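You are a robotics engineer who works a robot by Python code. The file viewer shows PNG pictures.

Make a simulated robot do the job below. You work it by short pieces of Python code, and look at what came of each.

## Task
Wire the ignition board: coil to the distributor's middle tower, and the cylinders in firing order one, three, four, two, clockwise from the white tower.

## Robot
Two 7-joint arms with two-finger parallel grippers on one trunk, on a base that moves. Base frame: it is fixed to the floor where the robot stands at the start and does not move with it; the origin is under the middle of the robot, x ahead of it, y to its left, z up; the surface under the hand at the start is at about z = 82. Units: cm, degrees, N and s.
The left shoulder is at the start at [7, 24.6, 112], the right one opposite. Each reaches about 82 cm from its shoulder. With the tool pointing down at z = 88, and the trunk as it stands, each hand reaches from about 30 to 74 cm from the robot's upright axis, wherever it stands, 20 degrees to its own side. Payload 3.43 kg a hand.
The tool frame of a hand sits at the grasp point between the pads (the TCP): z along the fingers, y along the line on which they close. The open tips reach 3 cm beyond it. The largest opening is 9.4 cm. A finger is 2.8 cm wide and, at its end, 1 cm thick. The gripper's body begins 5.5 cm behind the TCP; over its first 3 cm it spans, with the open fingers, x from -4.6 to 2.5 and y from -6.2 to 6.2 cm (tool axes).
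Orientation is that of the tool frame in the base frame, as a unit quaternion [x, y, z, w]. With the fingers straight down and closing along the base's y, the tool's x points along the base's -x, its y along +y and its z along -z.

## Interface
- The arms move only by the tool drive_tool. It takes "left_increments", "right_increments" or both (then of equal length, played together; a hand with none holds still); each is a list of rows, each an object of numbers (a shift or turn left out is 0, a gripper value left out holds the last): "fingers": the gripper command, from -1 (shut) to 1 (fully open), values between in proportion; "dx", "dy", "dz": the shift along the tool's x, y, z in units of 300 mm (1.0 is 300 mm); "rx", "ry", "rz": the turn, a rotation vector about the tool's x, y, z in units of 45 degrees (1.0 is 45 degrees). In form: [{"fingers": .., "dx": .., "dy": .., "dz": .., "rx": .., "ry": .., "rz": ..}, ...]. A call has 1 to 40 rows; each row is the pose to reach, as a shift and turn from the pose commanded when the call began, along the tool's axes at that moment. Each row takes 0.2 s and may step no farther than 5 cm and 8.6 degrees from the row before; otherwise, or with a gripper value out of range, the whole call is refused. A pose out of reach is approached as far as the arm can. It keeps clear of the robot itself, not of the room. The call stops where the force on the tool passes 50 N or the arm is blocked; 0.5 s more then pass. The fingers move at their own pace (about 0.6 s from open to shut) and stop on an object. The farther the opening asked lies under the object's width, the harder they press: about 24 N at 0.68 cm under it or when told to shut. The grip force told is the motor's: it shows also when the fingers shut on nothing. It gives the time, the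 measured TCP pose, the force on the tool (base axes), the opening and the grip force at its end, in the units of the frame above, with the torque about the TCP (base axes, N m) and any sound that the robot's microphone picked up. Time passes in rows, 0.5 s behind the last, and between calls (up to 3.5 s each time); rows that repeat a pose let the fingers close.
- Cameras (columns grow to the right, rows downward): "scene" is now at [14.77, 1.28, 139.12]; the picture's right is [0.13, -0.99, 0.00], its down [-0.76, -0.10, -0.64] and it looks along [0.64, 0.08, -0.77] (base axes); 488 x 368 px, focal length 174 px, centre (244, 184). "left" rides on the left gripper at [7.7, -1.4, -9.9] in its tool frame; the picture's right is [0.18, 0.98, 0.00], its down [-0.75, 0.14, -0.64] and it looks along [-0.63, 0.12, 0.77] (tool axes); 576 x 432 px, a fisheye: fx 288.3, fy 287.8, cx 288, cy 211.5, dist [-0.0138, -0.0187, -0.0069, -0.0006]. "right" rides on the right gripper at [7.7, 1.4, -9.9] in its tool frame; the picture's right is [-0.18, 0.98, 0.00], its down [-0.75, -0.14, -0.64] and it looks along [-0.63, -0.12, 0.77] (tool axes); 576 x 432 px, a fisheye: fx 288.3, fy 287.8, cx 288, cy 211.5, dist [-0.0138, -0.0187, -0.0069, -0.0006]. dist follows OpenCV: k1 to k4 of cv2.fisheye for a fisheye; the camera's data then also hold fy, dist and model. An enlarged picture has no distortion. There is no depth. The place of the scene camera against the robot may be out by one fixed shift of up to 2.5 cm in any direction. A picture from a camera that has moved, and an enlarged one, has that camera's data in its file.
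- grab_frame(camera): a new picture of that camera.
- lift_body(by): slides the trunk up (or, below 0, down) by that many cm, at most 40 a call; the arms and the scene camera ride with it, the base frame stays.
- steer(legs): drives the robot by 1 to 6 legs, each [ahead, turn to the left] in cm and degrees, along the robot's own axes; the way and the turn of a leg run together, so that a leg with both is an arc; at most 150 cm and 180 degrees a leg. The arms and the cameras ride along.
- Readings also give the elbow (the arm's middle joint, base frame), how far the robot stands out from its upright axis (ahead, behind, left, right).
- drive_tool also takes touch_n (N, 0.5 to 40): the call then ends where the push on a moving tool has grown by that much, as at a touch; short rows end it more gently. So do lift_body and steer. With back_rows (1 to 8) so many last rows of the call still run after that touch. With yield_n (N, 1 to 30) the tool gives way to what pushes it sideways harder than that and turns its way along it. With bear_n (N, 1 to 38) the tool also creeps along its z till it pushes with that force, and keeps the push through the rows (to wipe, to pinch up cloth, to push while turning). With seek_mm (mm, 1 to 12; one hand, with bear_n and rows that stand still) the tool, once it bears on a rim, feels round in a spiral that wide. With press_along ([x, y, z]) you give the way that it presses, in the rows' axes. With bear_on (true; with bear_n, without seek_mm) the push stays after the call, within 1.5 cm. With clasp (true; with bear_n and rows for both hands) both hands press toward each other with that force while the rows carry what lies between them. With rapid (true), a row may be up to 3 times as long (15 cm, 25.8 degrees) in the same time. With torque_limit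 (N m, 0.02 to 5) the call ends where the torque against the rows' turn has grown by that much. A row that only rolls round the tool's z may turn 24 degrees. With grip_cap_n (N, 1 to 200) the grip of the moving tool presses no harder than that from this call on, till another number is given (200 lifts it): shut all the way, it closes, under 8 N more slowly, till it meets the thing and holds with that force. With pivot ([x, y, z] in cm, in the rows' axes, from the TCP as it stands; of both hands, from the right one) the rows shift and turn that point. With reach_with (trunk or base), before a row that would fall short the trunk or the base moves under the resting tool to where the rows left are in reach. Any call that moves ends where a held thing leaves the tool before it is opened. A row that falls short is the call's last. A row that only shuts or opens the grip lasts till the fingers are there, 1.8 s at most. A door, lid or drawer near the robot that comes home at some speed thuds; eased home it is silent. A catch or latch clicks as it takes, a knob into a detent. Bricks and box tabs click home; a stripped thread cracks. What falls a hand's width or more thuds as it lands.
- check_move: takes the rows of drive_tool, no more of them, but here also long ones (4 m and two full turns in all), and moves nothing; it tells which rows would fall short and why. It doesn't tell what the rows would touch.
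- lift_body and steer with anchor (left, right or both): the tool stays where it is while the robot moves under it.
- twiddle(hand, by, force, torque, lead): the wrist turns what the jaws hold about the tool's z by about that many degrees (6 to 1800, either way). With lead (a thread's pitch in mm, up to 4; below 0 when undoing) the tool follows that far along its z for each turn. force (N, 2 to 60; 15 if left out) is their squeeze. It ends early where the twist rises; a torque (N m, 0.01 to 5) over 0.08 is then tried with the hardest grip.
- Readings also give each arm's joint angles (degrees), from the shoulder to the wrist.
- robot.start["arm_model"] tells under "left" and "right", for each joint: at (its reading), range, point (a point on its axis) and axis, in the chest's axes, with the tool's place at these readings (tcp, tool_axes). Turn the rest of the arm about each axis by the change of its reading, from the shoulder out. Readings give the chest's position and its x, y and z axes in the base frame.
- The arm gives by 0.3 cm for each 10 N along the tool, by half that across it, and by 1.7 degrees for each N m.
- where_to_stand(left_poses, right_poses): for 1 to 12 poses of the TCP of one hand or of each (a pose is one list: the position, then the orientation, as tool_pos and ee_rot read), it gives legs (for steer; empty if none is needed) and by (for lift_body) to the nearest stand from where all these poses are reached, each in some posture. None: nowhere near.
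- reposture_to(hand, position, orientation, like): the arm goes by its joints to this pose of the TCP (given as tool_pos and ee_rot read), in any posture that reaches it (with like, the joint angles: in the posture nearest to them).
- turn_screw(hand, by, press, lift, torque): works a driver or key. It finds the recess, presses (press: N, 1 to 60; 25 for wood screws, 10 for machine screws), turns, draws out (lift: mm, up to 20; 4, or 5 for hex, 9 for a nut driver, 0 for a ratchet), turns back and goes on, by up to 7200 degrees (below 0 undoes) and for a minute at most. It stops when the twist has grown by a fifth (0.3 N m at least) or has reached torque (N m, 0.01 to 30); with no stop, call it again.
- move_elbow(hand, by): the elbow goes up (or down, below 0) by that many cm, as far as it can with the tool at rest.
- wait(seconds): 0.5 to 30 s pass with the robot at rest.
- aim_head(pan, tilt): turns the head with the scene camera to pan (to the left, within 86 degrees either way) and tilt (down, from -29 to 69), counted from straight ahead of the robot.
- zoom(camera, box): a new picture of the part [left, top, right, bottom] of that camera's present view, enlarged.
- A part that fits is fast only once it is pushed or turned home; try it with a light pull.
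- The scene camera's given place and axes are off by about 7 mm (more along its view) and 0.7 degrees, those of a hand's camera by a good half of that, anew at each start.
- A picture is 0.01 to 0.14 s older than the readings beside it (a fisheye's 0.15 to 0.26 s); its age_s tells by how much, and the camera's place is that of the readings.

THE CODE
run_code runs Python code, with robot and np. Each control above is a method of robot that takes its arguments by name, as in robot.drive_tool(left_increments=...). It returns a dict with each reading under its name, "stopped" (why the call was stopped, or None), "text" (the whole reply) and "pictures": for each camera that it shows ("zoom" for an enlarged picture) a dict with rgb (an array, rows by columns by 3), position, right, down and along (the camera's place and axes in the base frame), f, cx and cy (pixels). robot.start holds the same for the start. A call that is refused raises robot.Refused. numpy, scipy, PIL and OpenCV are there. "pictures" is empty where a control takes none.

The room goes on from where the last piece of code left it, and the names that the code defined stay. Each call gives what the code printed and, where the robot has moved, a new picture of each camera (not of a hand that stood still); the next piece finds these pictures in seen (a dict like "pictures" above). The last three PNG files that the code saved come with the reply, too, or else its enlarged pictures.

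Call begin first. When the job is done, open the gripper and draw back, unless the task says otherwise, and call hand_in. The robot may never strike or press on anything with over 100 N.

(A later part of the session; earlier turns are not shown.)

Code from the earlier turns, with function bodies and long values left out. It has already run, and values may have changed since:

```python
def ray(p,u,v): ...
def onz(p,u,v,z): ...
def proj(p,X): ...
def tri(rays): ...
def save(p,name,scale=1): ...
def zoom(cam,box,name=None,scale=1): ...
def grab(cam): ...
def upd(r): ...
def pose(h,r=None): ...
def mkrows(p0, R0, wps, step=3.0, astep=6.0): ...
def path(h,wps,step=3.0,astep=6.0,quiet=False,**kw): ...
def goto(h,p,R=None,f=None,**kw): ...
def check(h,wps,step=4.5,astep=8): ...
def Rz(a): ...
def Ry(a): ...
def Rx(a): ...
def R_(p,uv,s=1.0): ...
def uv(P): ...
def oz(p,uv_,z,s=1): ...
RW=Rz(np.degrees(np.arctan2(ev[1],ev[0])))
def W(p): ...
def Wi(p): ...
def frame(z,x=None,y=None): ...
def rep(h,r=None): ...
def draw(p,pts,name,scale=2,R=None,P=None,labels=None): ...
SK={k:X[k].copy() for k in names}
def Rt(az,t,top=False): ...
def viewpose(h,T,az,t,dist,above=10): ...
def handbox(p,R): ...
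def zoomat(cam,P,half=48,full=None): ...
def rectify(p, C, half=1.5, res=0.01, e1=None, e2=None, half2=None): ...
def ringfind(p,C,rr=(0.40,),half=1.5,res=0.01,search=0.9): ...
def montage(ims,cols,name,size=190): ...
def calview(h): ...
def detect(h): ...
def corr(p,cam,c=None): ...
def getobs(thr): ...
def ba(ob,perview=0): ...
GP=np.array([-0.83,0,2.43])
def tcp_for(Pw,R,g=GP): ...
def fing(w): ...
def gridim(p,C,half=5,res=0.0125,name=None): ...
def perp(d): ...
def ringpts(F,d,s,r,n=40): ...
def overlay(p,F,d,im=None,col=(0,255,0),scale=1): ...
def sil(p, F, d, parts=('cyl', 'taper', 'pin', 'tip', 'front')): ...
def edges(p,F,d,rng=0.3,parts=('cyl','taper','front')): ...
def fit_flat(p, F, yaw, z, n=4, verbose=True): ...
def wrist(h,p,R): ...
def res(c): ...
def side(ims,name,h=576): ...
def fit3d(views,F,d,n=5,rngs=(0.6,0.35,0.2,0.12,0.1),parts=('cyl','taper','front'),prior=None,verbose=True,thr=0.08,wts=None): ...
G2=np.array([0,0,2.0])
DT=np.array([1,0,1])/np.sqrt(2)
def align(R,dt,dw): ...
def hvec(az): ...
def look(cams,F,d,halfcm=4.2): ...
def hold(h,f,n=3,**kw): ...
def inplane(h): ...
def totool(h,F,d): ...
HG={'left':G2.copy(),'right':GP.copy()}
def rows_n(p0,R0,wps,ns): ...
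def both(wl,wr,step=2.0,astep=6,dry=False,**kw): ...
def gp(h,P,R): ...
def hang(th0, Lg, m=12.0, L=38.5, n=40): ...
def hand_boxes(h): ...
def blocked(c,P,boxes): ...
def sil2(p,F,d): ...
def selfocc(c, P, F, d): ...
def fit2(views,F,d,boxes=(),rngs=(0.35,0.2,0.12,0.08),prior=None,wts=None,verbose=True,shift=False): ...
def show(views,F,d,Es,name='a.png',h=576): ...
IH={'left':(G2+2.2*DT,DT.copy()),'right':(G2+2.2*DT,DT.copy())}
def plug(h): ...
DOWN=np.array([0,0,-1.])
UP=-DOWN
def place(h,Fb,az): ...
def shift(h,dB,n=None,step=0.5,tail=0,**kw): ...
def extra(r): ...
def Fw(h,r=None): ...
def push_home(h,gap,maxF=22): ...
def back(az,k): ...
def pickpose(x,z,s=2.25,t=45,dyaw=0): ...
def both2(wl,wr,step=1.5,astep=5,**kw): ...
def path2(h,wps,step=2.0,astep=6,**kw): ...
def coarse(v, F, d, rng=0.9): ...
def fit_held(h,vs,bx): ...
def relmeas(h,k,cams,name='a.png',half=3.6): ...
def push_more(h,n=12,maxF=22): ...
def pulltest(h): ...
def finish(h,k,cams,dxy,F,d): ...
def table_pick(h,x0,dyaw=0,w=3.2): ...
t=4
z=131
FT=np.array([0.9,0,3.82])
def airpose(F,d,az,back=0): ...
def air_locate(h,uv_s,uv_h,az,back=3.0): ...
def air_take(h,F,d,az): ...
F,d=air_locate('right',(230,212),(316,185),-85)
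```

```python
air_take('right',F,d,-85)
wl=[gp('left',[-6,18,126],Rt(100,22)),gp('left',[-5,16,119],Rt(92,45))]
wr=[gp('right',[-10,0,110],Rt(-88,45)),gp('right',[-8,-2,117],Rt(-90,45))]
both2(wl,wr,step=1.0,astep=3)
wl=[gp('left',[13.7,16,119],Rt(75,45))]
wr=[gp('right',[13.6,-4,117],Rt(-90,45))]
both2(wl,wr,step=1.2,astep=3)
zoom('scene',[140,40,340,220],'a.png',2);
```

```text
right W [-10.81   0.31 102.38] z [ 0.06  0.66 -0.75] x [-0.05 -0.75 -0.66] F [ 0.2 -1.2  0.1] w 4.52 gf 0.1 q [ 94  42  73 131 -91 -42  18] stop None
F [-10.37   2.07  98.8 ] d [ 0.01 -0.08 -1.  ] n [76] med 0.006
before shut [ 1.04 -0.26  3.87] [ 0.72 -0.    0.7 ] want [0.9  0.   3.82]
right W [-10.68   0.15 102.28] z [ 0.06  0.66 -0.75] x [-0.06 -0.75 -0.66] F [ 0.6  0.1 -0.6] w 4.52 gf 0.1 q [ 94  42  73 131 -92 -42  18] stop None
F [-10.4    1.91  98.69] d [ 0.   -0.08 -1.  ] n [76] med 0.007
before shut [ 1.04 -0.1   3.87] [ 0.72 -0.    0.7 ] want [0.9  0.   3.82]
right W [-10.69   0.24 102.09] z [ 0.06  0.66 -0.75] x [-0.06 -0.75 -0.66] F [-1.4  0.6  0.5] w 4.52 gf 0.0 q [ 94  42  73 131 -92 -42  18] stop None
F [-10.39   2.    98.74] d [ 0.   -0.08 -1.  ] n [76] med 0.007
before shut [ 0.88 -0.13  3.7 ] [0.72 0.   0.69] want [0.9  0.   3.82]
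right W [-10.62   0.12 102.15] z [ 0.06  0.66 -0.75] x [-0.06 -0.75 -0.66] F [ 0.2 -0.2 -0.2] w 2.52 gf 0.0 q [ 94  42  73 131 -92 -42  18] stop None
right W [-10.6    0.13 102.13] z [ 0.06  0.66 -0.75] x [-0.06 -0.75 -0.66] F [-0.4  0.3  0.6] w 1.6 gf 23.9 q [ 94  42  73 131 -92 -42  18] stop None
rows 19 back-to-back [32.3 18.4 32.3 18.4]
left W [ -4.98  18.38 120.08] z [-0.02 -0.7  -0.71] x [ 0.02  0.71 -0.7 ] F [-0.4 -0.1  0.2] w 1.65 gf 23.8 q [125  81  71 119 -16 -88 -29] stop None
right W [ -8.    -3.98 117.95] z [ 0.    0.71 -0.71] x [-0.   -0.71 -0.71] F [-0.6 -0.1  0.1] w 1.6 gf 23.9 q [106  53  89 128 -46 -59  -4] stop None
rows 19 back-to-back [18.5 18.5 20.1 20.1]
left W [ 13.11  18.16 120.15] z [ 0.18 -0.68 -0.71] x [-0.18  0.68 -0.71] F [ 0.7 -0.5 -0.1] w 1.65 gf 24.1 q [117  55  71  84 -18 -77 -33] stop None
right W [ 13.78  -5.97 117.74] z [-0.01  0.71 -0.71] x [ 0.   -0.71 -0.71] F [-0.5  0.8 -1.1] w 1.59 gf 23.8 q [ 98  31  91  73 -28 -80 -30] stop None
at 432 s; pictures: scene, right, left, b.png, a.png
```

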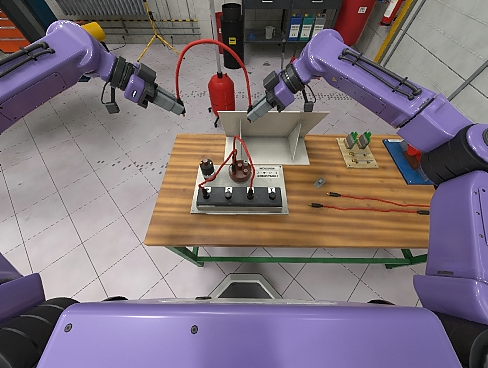

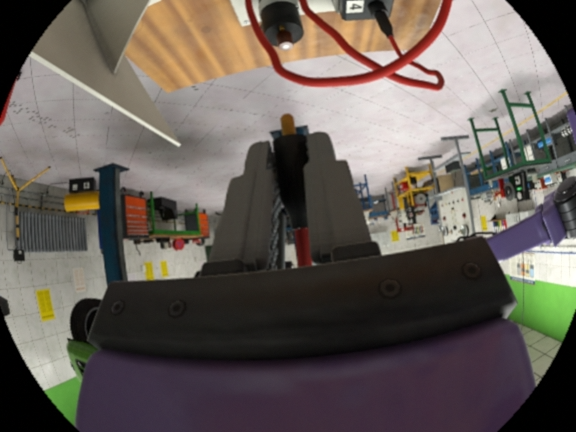

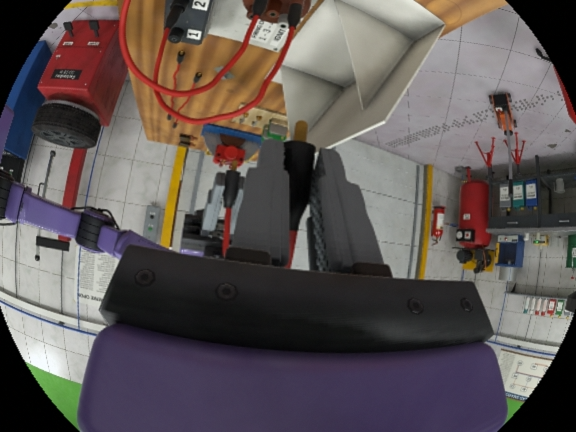

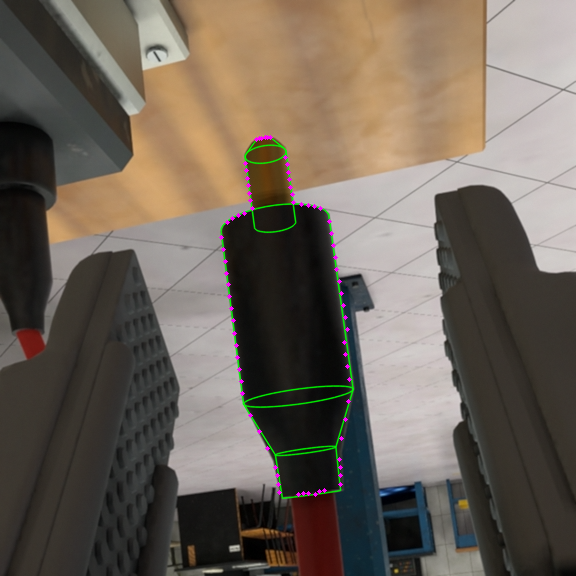

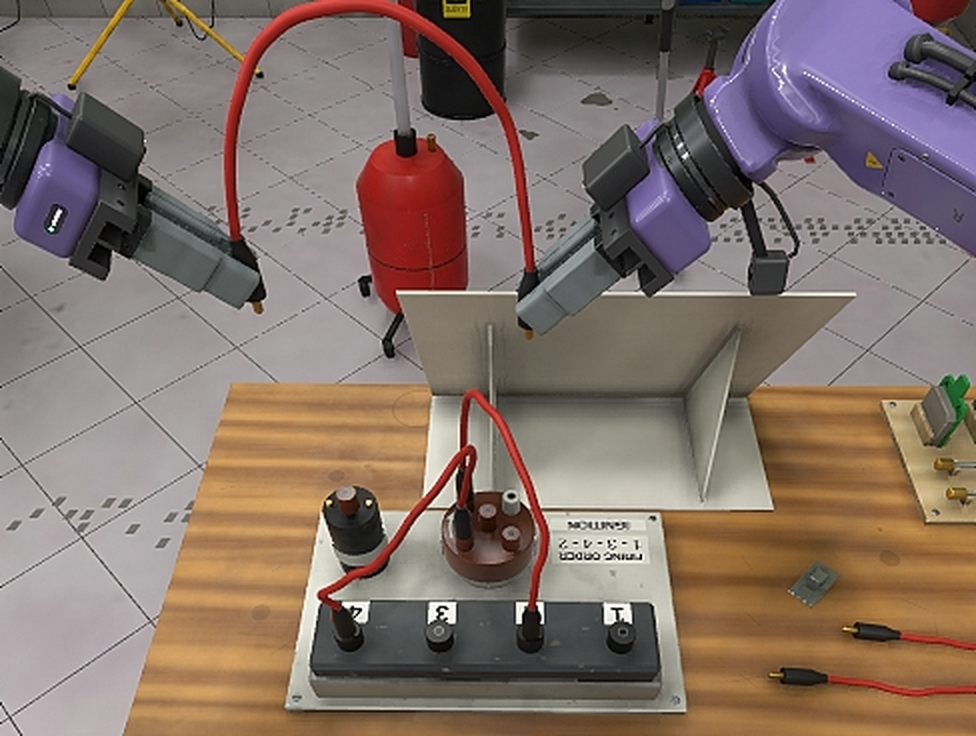

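```python
wl=[place('left',SK['coil']+UP*12,75),place('left',SK['coil']+UP*4.5,75)]
wr=[gp('right',[13.6,-6,109],Rt(-90,45)),gp('right',[13.6,-6,102],Rt(-90,45))]
both2(wl,wr,step=1.0,astep=3)
goto('left',*place('left',SK['coil']+UP*2.4,75),step=0.8)
dxy,F,d=relmeas('left','coil',['left','scene'])
zoom('scene',[160,90,320,220],'b.png',2);
```

```text
rows 19 back-to-back [20.  19.5 20.  19.5]
left W [ 13.21  15.56 102.78] z [ 0.18 -0.68 -0.71] x [-0.18  0.68 -0.71] F [ 0.3 -0.7  0.6] w 1.65 gf 23.6 q [101  53  65  88 -26 -54 -51] stop None
right W [ 13.72  -7.99 103.08] z [ 0.    0.71 -0.71] x [-0.   -0.71 -0.71] F [-0.3  0.5  0.1] w 1.59 gf 24.2 q [ 86  34  86  76 -34 -66 -44] stop None
left W [ 12.99  15.7  100.44] z [ 0.19 -0.68 -0.71] x [-0.18  0.68 -0.71] F [-0.5 -0.3 -0.2] w 1.65 gf 23.9 q [ 98  53  65  88 -27 -51 -54] stop None
coarse [ 0.09  0.08 -0.02] [0.1 0.1] [np.float64(1.42), np.float64(1.23)]
F [13.74 13.76 97.04] d [ 0.    0.02 -1.  ] n [31, 40] med 0.006
ring [(array([13.62, 14.28, 94.71]), 14949), (array([13.72, 13.66, 94.71]), 5727)] tri [13.89 13.73 94.43] [0.05 0.05] map [13.7  13.65 94.71]
tip [13.75 13.78 95.64] lat [-0.07  0.11] shift(W) [ 0.11 -0.08  0.  ] gap 1.2 tool (array([0.95, 0.2 , 3.87]), array([0.72, 0.  , 0.69]))
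at 437 s; pictures: scene, right, left, a.png, b.png
```

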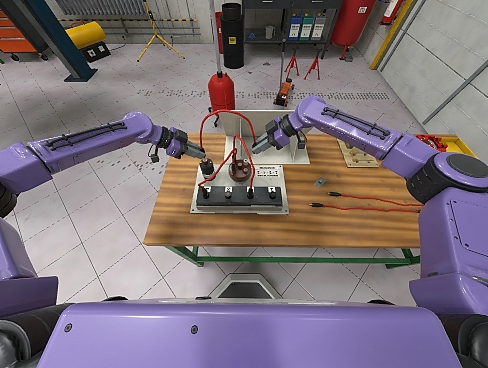

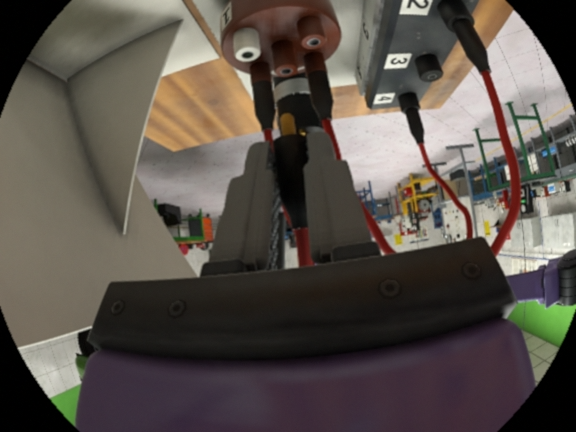

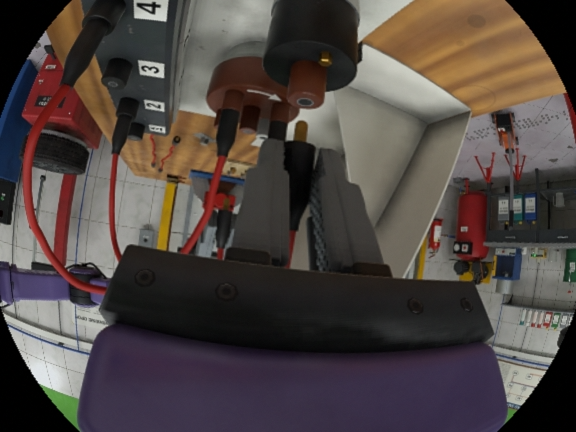

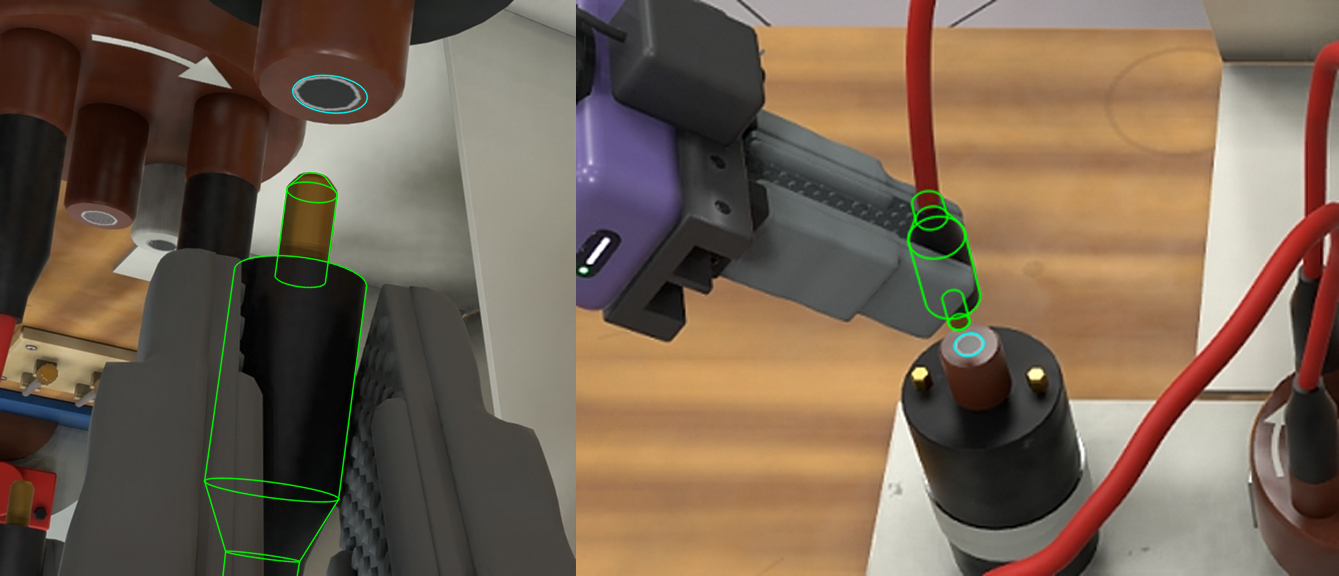

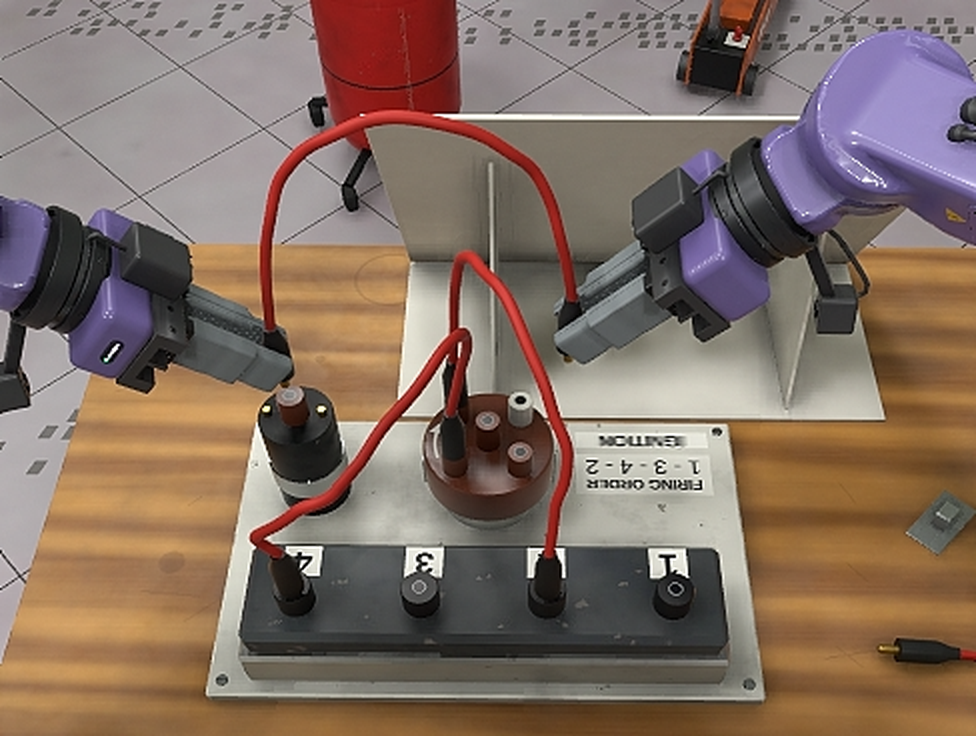

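```python
SK['coil']=W([13.8,13.7,94.5])
ok=finish('left','coil',['left','scene'],dxy,F,d)
```

```text
left W [13.15 15.69 99.65] z [ 0.19 -0.68 -0.71] x [-0.18  0.68 -0.71] F [0.1 0.1 0.1] w 1.65 gf 24.1 q [ 98  53  65  87 -27 -51 -54] stop None
coarse [-0.03 -0.13 -0.11] [0.06 0.06] [np.float64(1.44), np.float64(1.2)]
F [13.88 13.68 96.22] d [-0.01  0.02 -1.  ] n [32, 40] med 0.009
ring [(array([13.66, 14.01, 94.5 ]), 13743), (array([14.04, 13.15, 94.5 ]), 5140)] tri [14.1  13.21 94.2 ] [0.15 0.15] map [13.8 13.7 94.5]
tip [13.86 13.7  94.82] lat [0.07 0.58] shift(W) [ 0.15 -0.56  0.  ] gap 0.62 tool (array([0.92, 0.15, 3.94]), array([ 0.72, -0.01,  0.69]))
Traceback (most recent call last):
  File "code78", line 3, in <module>
    ok=finish('left','coil',['left','scene'],dxy,F,d)
  File "code64", line 8, in finish
    assert np.linalg.norm(dxy)<0.4
           ^^^^^^^^^^^^^^^^^^^^^^^
AssertionError
at 438 s; pictures: scene, left, a.png
```

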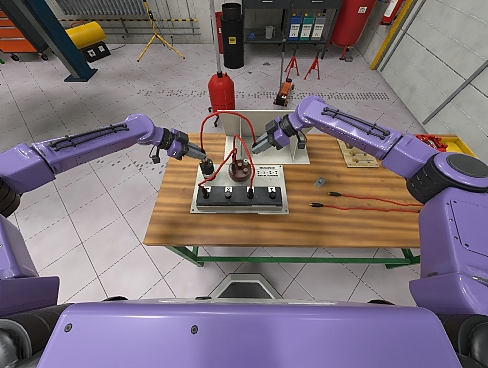

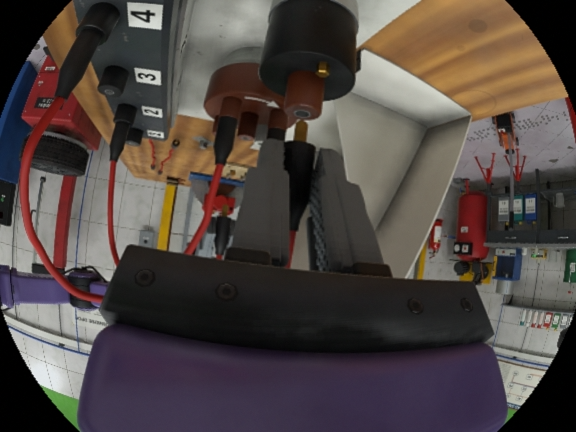

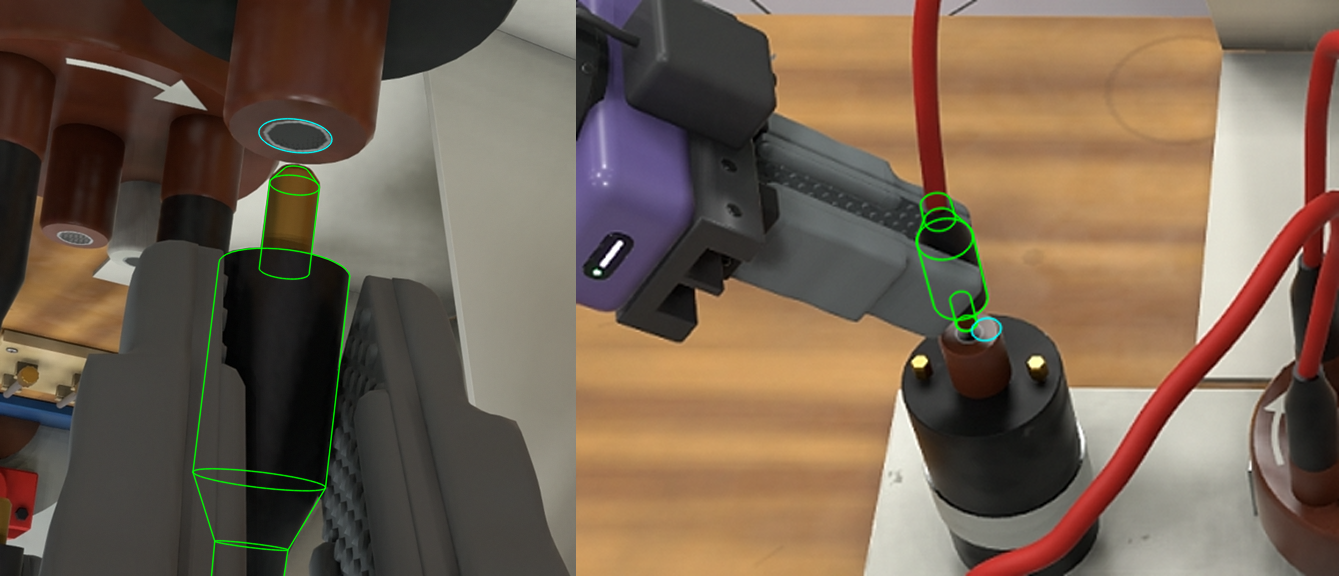

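```python
z0=pose('left')[0][2]
r=shift('left',RW.apply([-0.05,-0.02,0])+DOWN*0.8,step=0.12,touch_n=7,tail=1); print(z0-pose('left')[0][2],extra(r))
if not r['stopped']:
    print('snap',push_more('left'))
vs=look(['left','scene'],SK['coil']+DOWN*0.7,DOWN,3.0); side([v['rgb'] for v in vs],'b.png')
```

```text
left W [13.01 15.71 99.06] z [ 0.19 -0.69 -0.7 ] x [-0.18  0.68 -0.71] F [-1.  -0.4  3.8] w 1.65 gf 24.2 q [ 96  53  65  87 -27 -50 -56] stop None
0.5900000000000034 []
left W [13.13 15.7  98.94] z [ 0.19 -0.68 -0.7 ] x [-0.18  0.68 -0.71] F [-0.7  0.7  4.8] w 1.65 gf 24.5 q [ 96  53  65  87 -27 -50 -56] stop None
   went 0.12 []
left W [13.05 15.57 98.63] z [ 0.19 -0.69 -0.7 ] x [-0.18  0.68 -0.71] F [-1.  -0.4  4. ] w 1.65 gf 24.5 q [ 96  53  65  86 -27 -50 -56] stop None
   went 0.43 []
left W [13.04 15.76 98.58] z [ 0.19 -0.69 -0.7 ] x [-0.18  0.68 -0.71] F [-0.2 -0.9  7. ] w 1.65 gf 24.0 q [ 96  53  65  86 -27 -49 -57] stop None
   went 0.48 []
left W [13.03 15.71 98.39] z [ 0.19 -0.69 -0.7 ] x [-0.18  0.68 -0.72] F [-1.6 -1.5  8.5] w 1.65 gf 24.2 q [ 95  53  65  86 -26 -50 -57] stop None
   went 0.67 []
left W [13.03 15.68 98.42] z [ 0.2  -0.69 -0.7 ] x [-0.18  0.67 -0.72] F [-1.1  0.4 11.7] w 1.65 gf 23.7 q [ 95  53  65  86 -27 -49 -57] stop None
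   went 0.64 []
left W [13.09 15.77 98.07] z [ 0.19 -0.69 -0.7 ] x [-0.18  0.68 -0.72] F [-1.   0.5  9.7] w 1.65 gf 24.1 q [ 95  53  65  86 -27 -49 -58] stop None
   went 0.99 ['heard: snap']
left W [12.9  15.8  98.08] z [ 0.2  -0.69 -0.7 ] x [-0.18  0.67 -0.72] F [-0.3  1.  13.1] w 1.65 gf 23.6 q [ 95  52  65  86 -26 -49 -58] stop None
   went 0.98 []
left W [12.89 15.82 98.06] z [ 0.2  -0.69 -0.69] x [-0.18  0.67 -0.72] F [-0.8  0.5 16.8] w 1.65 gf 24.1 q [ 94  53  65  86 -26 -49 -58] stop None
   went 1.0 []
snap True
at 447 s; pictures: scene, left, b.png
```

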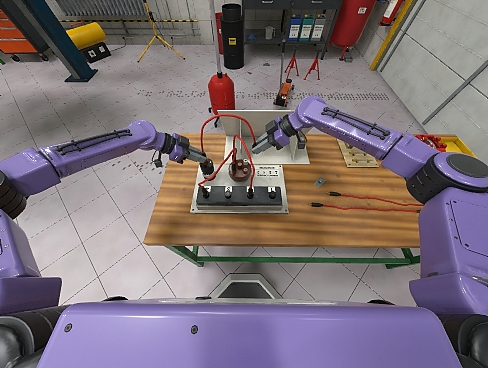

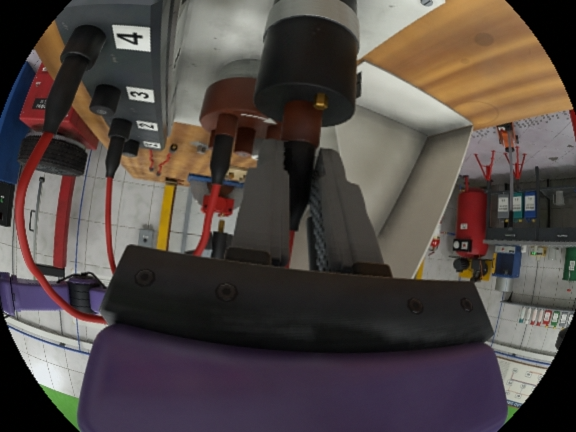

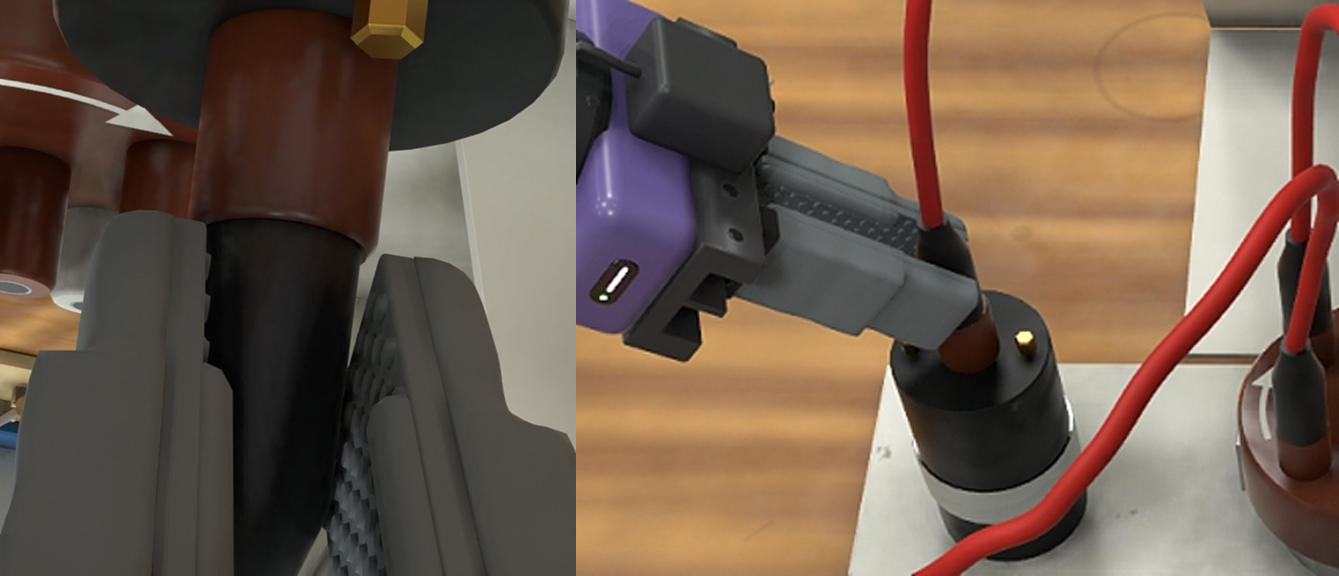

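```python
pulltest('left')
hold('left',fing(3.4),3)
shift('left',hvec(75)*5+UP*1.5,step=1)
HG['left']=GP.copy()
path2('left',[gp('left',[8,26,110],Rt(70,35)),gp('left',[-2,22,120],Rt(70,25)),gp('left',[-5,-2,120],Rt(70,25))+(1.0,)],step=2.2)
path2('left',[gp('left',[-8,-7,111],Rt(45,32)),gp('left',[-8,-5,102],Rt(15,45)),gp('left',[-7,-1,100],Rt(0,45))],step=2)
```

```text
left W [12.91 15.8  98.07] z [ 0.19 -0.69 -0.7 ] x [-0.18  0.68 -0.72] F [-0.1  0.3  7.8] w 1.65 gf 24.3 q [ 95  52  65  86 -26 -49 -58] stop None
left W [12.92 15.8  98.08] z [ 0.19 -0.69 -0.7 ] x [-0.18  0.68 -0.71] F [ 0.1 -0.8  4.2] w 1.65 gf 24.0 q [ 95  52  65  86 -26 -49 -58] stop None
left W [12.94 15.8  98.09] z [ 0.19 -0.69 -0.7 ] x [-0.18  0.68 -0.71] F [ 0.6 -2.5  0.6] w 1.65 gf 23.5 q [ 95  52  65  86 -26 -49 -57] stop None
left W [12.94 15.79 98.1 ] z [ 0.19 -0.69 -0.7 ] x [-0.18  0.68 -0.71] F [-1.3 -2.4 -2.6] w 1.65 gf 23.9 q [ 95  52  64  86 -27 -49 -57] stop None
   pull -2.6 rose 0.04
left W [12.92 15.8  98.09] z [ 0.19 -0.69 -0.7 ] x [-0.18  0.68 -0.71] F [-1.1 -0.2  6.4] w 1.65 gf 23.9 q [ 95  52  65  86 -26 -49 -58] stop None
left W [12.94 15.79 98.09] z [ 0.19 -0.69 -0.7 ] x [-0.18  0.68 -0.71] F [-1.  -0.4  0.2] w 1.65 gf 23.5 q [ 96  52  64  86 -27 -49 -57] stop None
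left W [13.03 15.66 97.99] z [ 0.19 -0.68 -0.71] x [-0.18  0.69 -0.7 ] F [-0.2  0.   0.6] w 3.37 gf 0.0 q [ 96  52  64  86 -27 -49 -57] stop None
left W [11.67 20.77 99.34] z [ 0.19 -0.68 -0.71] x [-0.18  0.69 -0.7 ] F [0.1 0.9 0.2] w 3.37 gf 0.1 q [ 98  59  63  88 -25 -55 -58] stop None
left W [ -5.36  -0.52 121.95] z [ 0.14 -0.4  -0.9 ] x [-0.31  0.85 -0.43] F [-1.1 -0.5  0. ] w 9.37 gf 0.1 q [136  40  72 118 -33 -73  21] stop None
left W [ -9.47  -0.86 101.14] z [ 0.71  0.   -0.7 ] x [-0.7   0.   -0.71] F [-0.3  0.2 -0.2] w 9.37 gf 0.1 q [144  -9  51 137 -97 -68 169] stop None
at 465 s; pictures: scene, left
```

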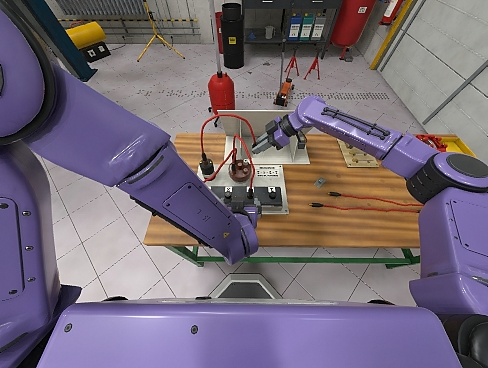

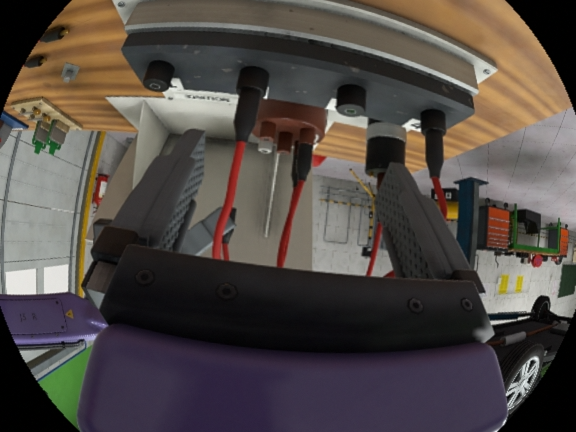

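```python
path2('right',[place('right',SK['cen']+UP*3.2+RW.apply([0,-4,0]),-90),place('right',SK['cen']+UP*2.3,-90)],step=0.6,touch_n=6)
dxy,F,d=relmeas('right','cen',['right','left'])
zoom('scene',[190,100,290,190],'b.png',2);
```

```text
right W [13.73 -2.36 97.31] z [-0.    0.72 -0.69] x [-0.   -0.69 -0.72] F [-0.1  0.9 -1.6] w 1.59 gf 24.3 q [ 81  25  84  69 -36 -58 -49] stop None
coarse [ 0.04 -0.32  0.26] [0.05 0.05] [np.float64(1.36), np.float64(1.45)]
F [13.66 -0.64 94.36] d [-0.    0.02 -1.  ] n [42, 45] med 0.008
ring [(array([13.62, -0.19, 92.08]), 9665), (array([13.55, -0.31, 92.08]), 9046)] tri [13.6  -0.29 92.09] [0.03 0.03] map [13.63 -0.35 92.08]
tip [13.66 -0.62 92.96] lat [-0.08 -0.31] shift(W) [-0.05  0.31  0.  ] gap 0.87 tool (array([0.93, 0.06, 3.28]), array([ 0.71, -0.  ,  0.71]))
at 469 s; pictures: scene, right, a.png, b.png
```

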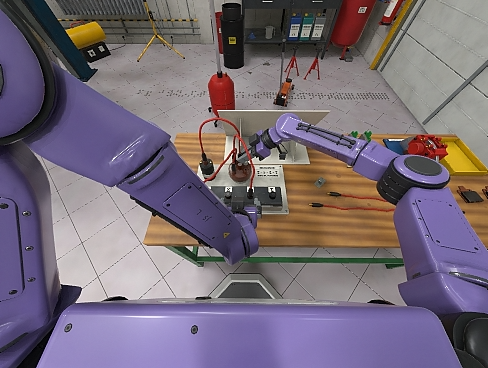

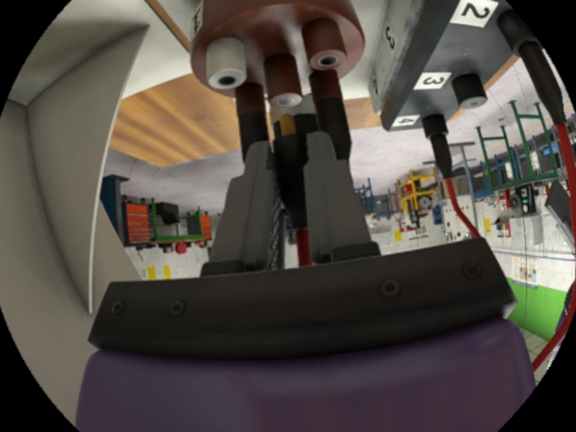

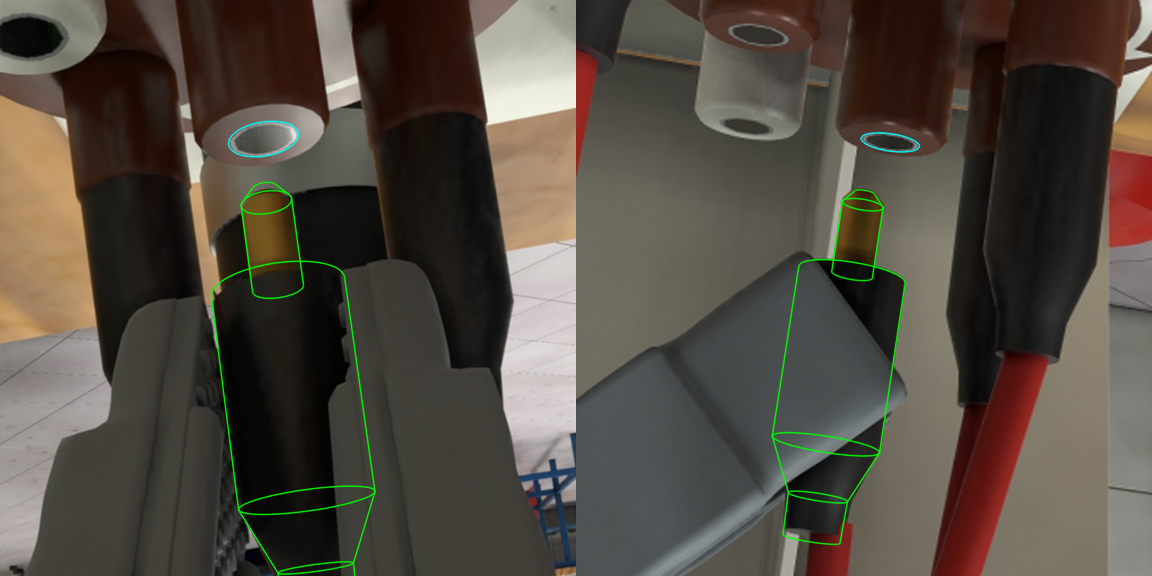

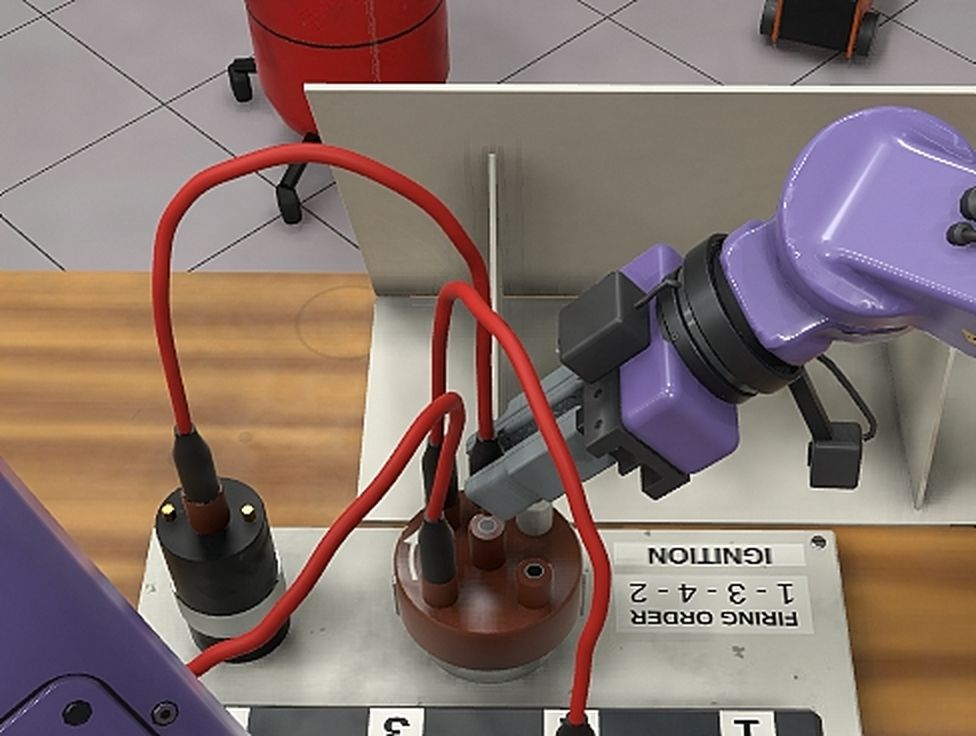

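```python
ok=finish('right','cen',['right','left'],dxy,F,d)
```

```text
right W [13.68 -2.21 96.94] z [-0.    0.72 -0.69] x [-0.   -0.69 -0.72] F [ 1.2 -0.2 -0.2] w 1.59 gf 24.2 q [ 80  24  85  68 -38 -58 -48] stop None
coarse [ 0.02  0.32 -0.07] [0.02 0.02] [np.float64(1.34), np.float64(1.41)]
F [13.67 -0.17 93.91] d [-0.    0.02 -1.  ] n [33, 52] med 0.011
ring [(array([13.61, -0.43, 92.08]), 6359), (array([13.54, -0.32, 92.08]), 7127)] tri [13.62 -0.32 92.04] [0.01 0.01] map [13.63 -0.35 92.08]
tip [13.67 -0.15 92.51] lat [-0.03  0.16] shift(W) [-0.05 -0.16  0.  ] gap 0.47 tool (array([0.77, 0.  , 3.57]), array([0.71, 0.  , 0.71]))
right W [13.63 -2.28 96.9 ] z [-0.    0.72 -0.69] x [-0.   -0.69 -0.72] F [ 0.8 -0.6 -0.2] w 1.59 gf 24.3 q [ 80  25  85  69 -38 -58 -48] stop None
coarse [ 0.02  0.51 -0.03] [0.05 0.05] [np.float64(1.33), np.float64(1.42)]
F [13.62 -0.08 93.91] d [-0.01  0.02 -1.  ] n [32, 54] med 0.012
ring [(array([13.6 , -0.14, 92.08]), 6521), (array([13.57, -0.33, 92.08]), 7003)] tri [13.58 -0.31 92.12] [0.04 0.04] map [13.63 -0.35 92.08]
tip [13.61 -0.05 92.51] lat [0.   0.27] shift(W) [-0.02 -0.27  0.  ] gap 0.39 tool (array([0.62, 0.01, 3.66]), array([0.71, 0.01, 0.71]))
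right W [13.64 -2.39 97.07] z [-0.    0.72 -0.69] x [-0.   -0.69 -0.72] F [ 1.1 -0.8 -0.3] w 1.59 gf 23.9 q [ 80  25  85  69 -38 -59 -48] stop None
coarse [-0.17  0.31 -0.14] [0.04 0.04] [np.float64(1.34), np.float64(1.42)]
F [13.41 -0.4  93.99] d [-0.01  0.02 -1.  ] n [43, 47] med 0.014
ring [(array([13.42, -0.15, 92.08]), 7859), (array([13.56, -0.31, 92.08]), 7305)] tri [13.4  -0.31 92.14] [0.01 0.01] map [13.63 -0.35 92.08]
tip [13.39 -0.37 92.59] lat [ 0.01 -0.06] shift(W) [0.01 0.06 0.  ] gap 0.45 tool (array([0.84, 0.23, 3.57]), array([0.71, 0.01, 0.71]))
right W [13.6  -2.64 96.39] z [-0.    0.72 -0.69] x [-0.   -0.69 -0.72] F [0.4 0.6 1.6] w 1.59 gf 24.1 q [ 79  25  85  68 -38 -58 -50] stop None
   in 0.23 []
right W [13.75 -2.57 96.05] z [ 0.    0.72 -0.69] x [-0.   -0.69 -0.72] F [ 0.9 -0.2  2.8] w 1.59 gf 24.3 q [ 79  24  85  68 -38 -58 -50] stop None
   went 0.34 []
right W [13.66 -2.41 96.01] z [ 0.    0.72 -0.69] x [-0.   -0.69 -0.72] F [1.4 1.  4.4] w 1.6 gf 23.8 q [ 79  25  85  68 -38 -58 -50] stop None
   went 0.38 []
right W [13.66 -2.38 95.78] z [ 0.01  0.72 -0.69] x [-0.   -0.69 -0.72] F [2.1 0.  4.8] w 1.6 gf 24.0 q [ 79  25  85  68 -38 -57 -50] stop None
   went 0.61 []
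right W [13.61 -2.29 95.67] z [ 0.    0.73 -0.69] x [-0.   -0.69 -0.73] F [ 0.3 -0.1  8. ] w 1.6 gf 24.6 q [ 78  24  85  68 -38 -58 -51] stop None
   went 0.72 []
right W [13.59 -2.29 95.62] z [ 0.01  0.73 -0.69] x [ 0.   -0.69 -0.73] F [2.2 0.6 8.6] w 1.6 gf 23.9 q [ 78  24  85  68 -38 -57 -51] stop None
   went 0.77 []
right W [13.64 -2.47 95.51] z [ 0.    0.73 -0.69] x [ 0.   -0.69 -0.73] F [ 0.2  0.1 11.4] w 1.6 gf 24.1 q [ 78  24  85  67 -38 -57 -51] stop None
   went 0.88 []
right W [13.69 -2.47 95.25] z [ 0.01  0.73 -0.69] x [-0.   -0.69 -0.73] F [1.7 0.3 9.8] w 1.6 gf 24.1 q [ 78  24  85  68 -38 -57 -52] stop None
   went 1.14 ['heard: snap']
right W [13.6  -2.55 95.11] z [ 0.01  0.73 -0.68] x [-0.   -0.68 -0.73] F [-0.   0.8 12.2] w 1.6 gf 24.0 q [ 78  24  85  67 -38 -57 -52] stop None
   went 1.28 []
right W [13.59 -2.56 95.1 ] z [ 0.01  0.73 -0.68] x [ 0.   -0.68 -0.73] F [ 1.8  1.2 16.6] w 1.6 gf 24.4 q [ 78  24  85  67 -38 -57 -52] stop None
   went 1.29 []
snap True
at 482 s; pictures: scene, right, a.png, b.png
```

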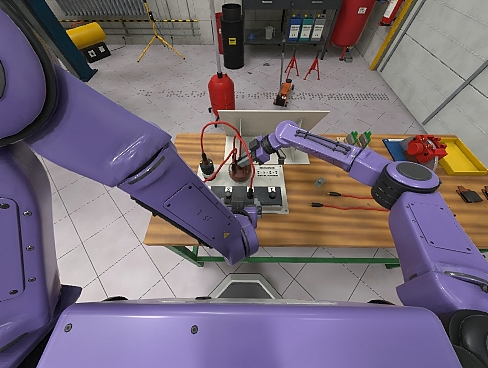

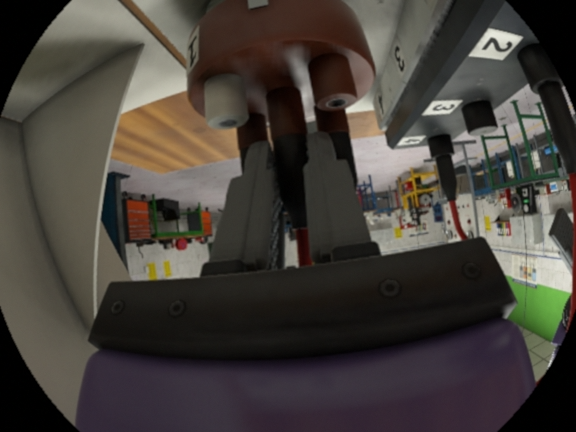

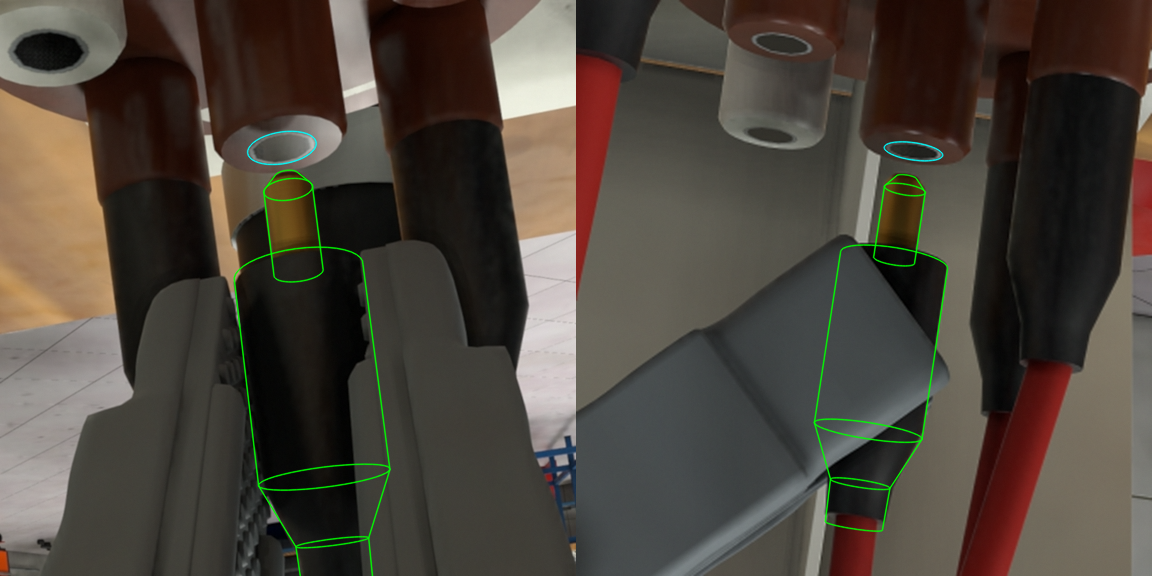

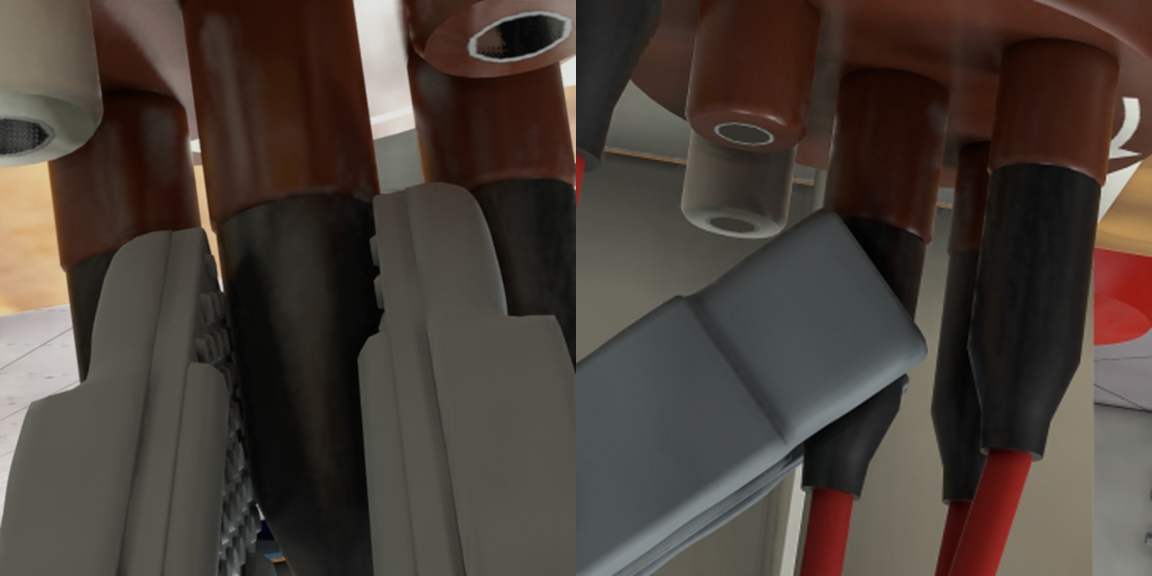

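```python
pulltest('right')
hold('right',fing(2.5),3)
shift('right',hvec(-90)*5+UP*1.5,step=0.8)
HG['right']=GP.copy()
path2('right',[gp('right',[12,-16,102],Rt(-90,45)),gp('right',[2,-40,108],Rt(-90,20))],step=2.2)
path2('left',[gp('left',[-8,-5,102],Rt(15,45)),gp('left',[-8,-7,111],Rt(45,32)),gp('left',[-6,-2,120],Rt(70,25)),gp('left',[-4,22,120],Rt(80,30))],step=2.2)
zoom('scene',[170,100,320,220],'a.png',2)
z=corr(zoom('scene',[400,165,488,231]),'scene'); gridim(z,W([0,-80,82.9]),half=16,res=0.04,name='b.png');
```

```text
right W [13.59 -2.54 95.12] z [ 0.01  0.73 -0.69] x [-0.   -0.69 -0.73] F [3.5 0.8 9.4] w 1.6 gf 24.0 q [ 78  24  85  67 -38 -57 -52] stop None
right W [13.61 -2.51 95.13] z [ 0.    0.72 -0.69] x [-0.   -0.69 -0.72] F [1.3 0.1 0.9] w 1.6 gf 24.1 q [ 78  24  84  67 -38 -57 -51] stop None
right W [13.6  -2.5  95.13] z [ 0.    0.72 -0.69] x [-0.   -0.69 -0.72] F [2.5 0.8 1.1] w 1.6 gf 24.1 q [ 78  24  84  68 -38 -57 -51] stop None
right W [13.6  -2.5  95.13] z [ 0.    0.72 -0.69] x [-0.   -0.69 -0.72] F [1.2 0.8 1.8] w 1.6 gf 23.9 q [ 78  24  84  68 -38 -57 -51] stop None
right W [13.63 -2.41 95.23] z [-0.    0.72 -0.7 ] x [-0.   -0.7  -0.72] F [-0.4 -0.  -4.7] w 1.6 gf 24.4 q [ 79  24  84  68 -38 -57 -51] stop None
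   pull -4.7 rose 0.13
right W [13.61 -2.45 95.21] z [ 0.    0.72 -0.69] x [-0.   -0.69 -0.72] F [ 2.  -0.2  4.5] w 1.6 gf 24.2 q [ 78  24  84  67 -38 -57 -51] stop None
right W [13.62 -2.44 95.22] z [ 0.    0.72 -0.69] x [-0.   -0.69 -0.72] F [ 2.7 -0.2  1.8] w 1.6 gf 24.0 q [ 78  24  84  68 -38 -57 -51] stop None
right W [13.61 -2.45 95.22] z [ 0.    0.72 -0.69] x [-0.   -0.69 -0.72] F [ 0.4 -0.3 -0.7] w 2.51 gf 0.1 q [ 78  24  84  68 -38 -57 -51] stop None
right W [13.66 -7.32 96.71] z [ 0.    0.72 -0.69] x [-0.   -0.69 -0.72] F [-1.3 -0.4  0. ] w 2.51 gf 0.1 q [ 79  32  86  72 -37 -61 -52] stop None
right W [  1.84 -41.83 110.  ] z [ 0.    0.34 -0.94] x [-0.   -0.94 -0.34] F [ 0.2 -1.2 -0.3] w 2.51 gf 0.1 q [ 107   80   80   98  -32 -109  -36] stop None
left W [ -4.32  23.76 121.65] z [ 0.08 -0.5  -0.86] x [-0.14  0.85 -0.5 ] F [-0.1  0.4  0.1] w 9.37 gf 0.1 q [ 141   81   64  116  -20 -103   -9] stop None
at 502 s; pictures: scene, right, left, a.png, b.png
```

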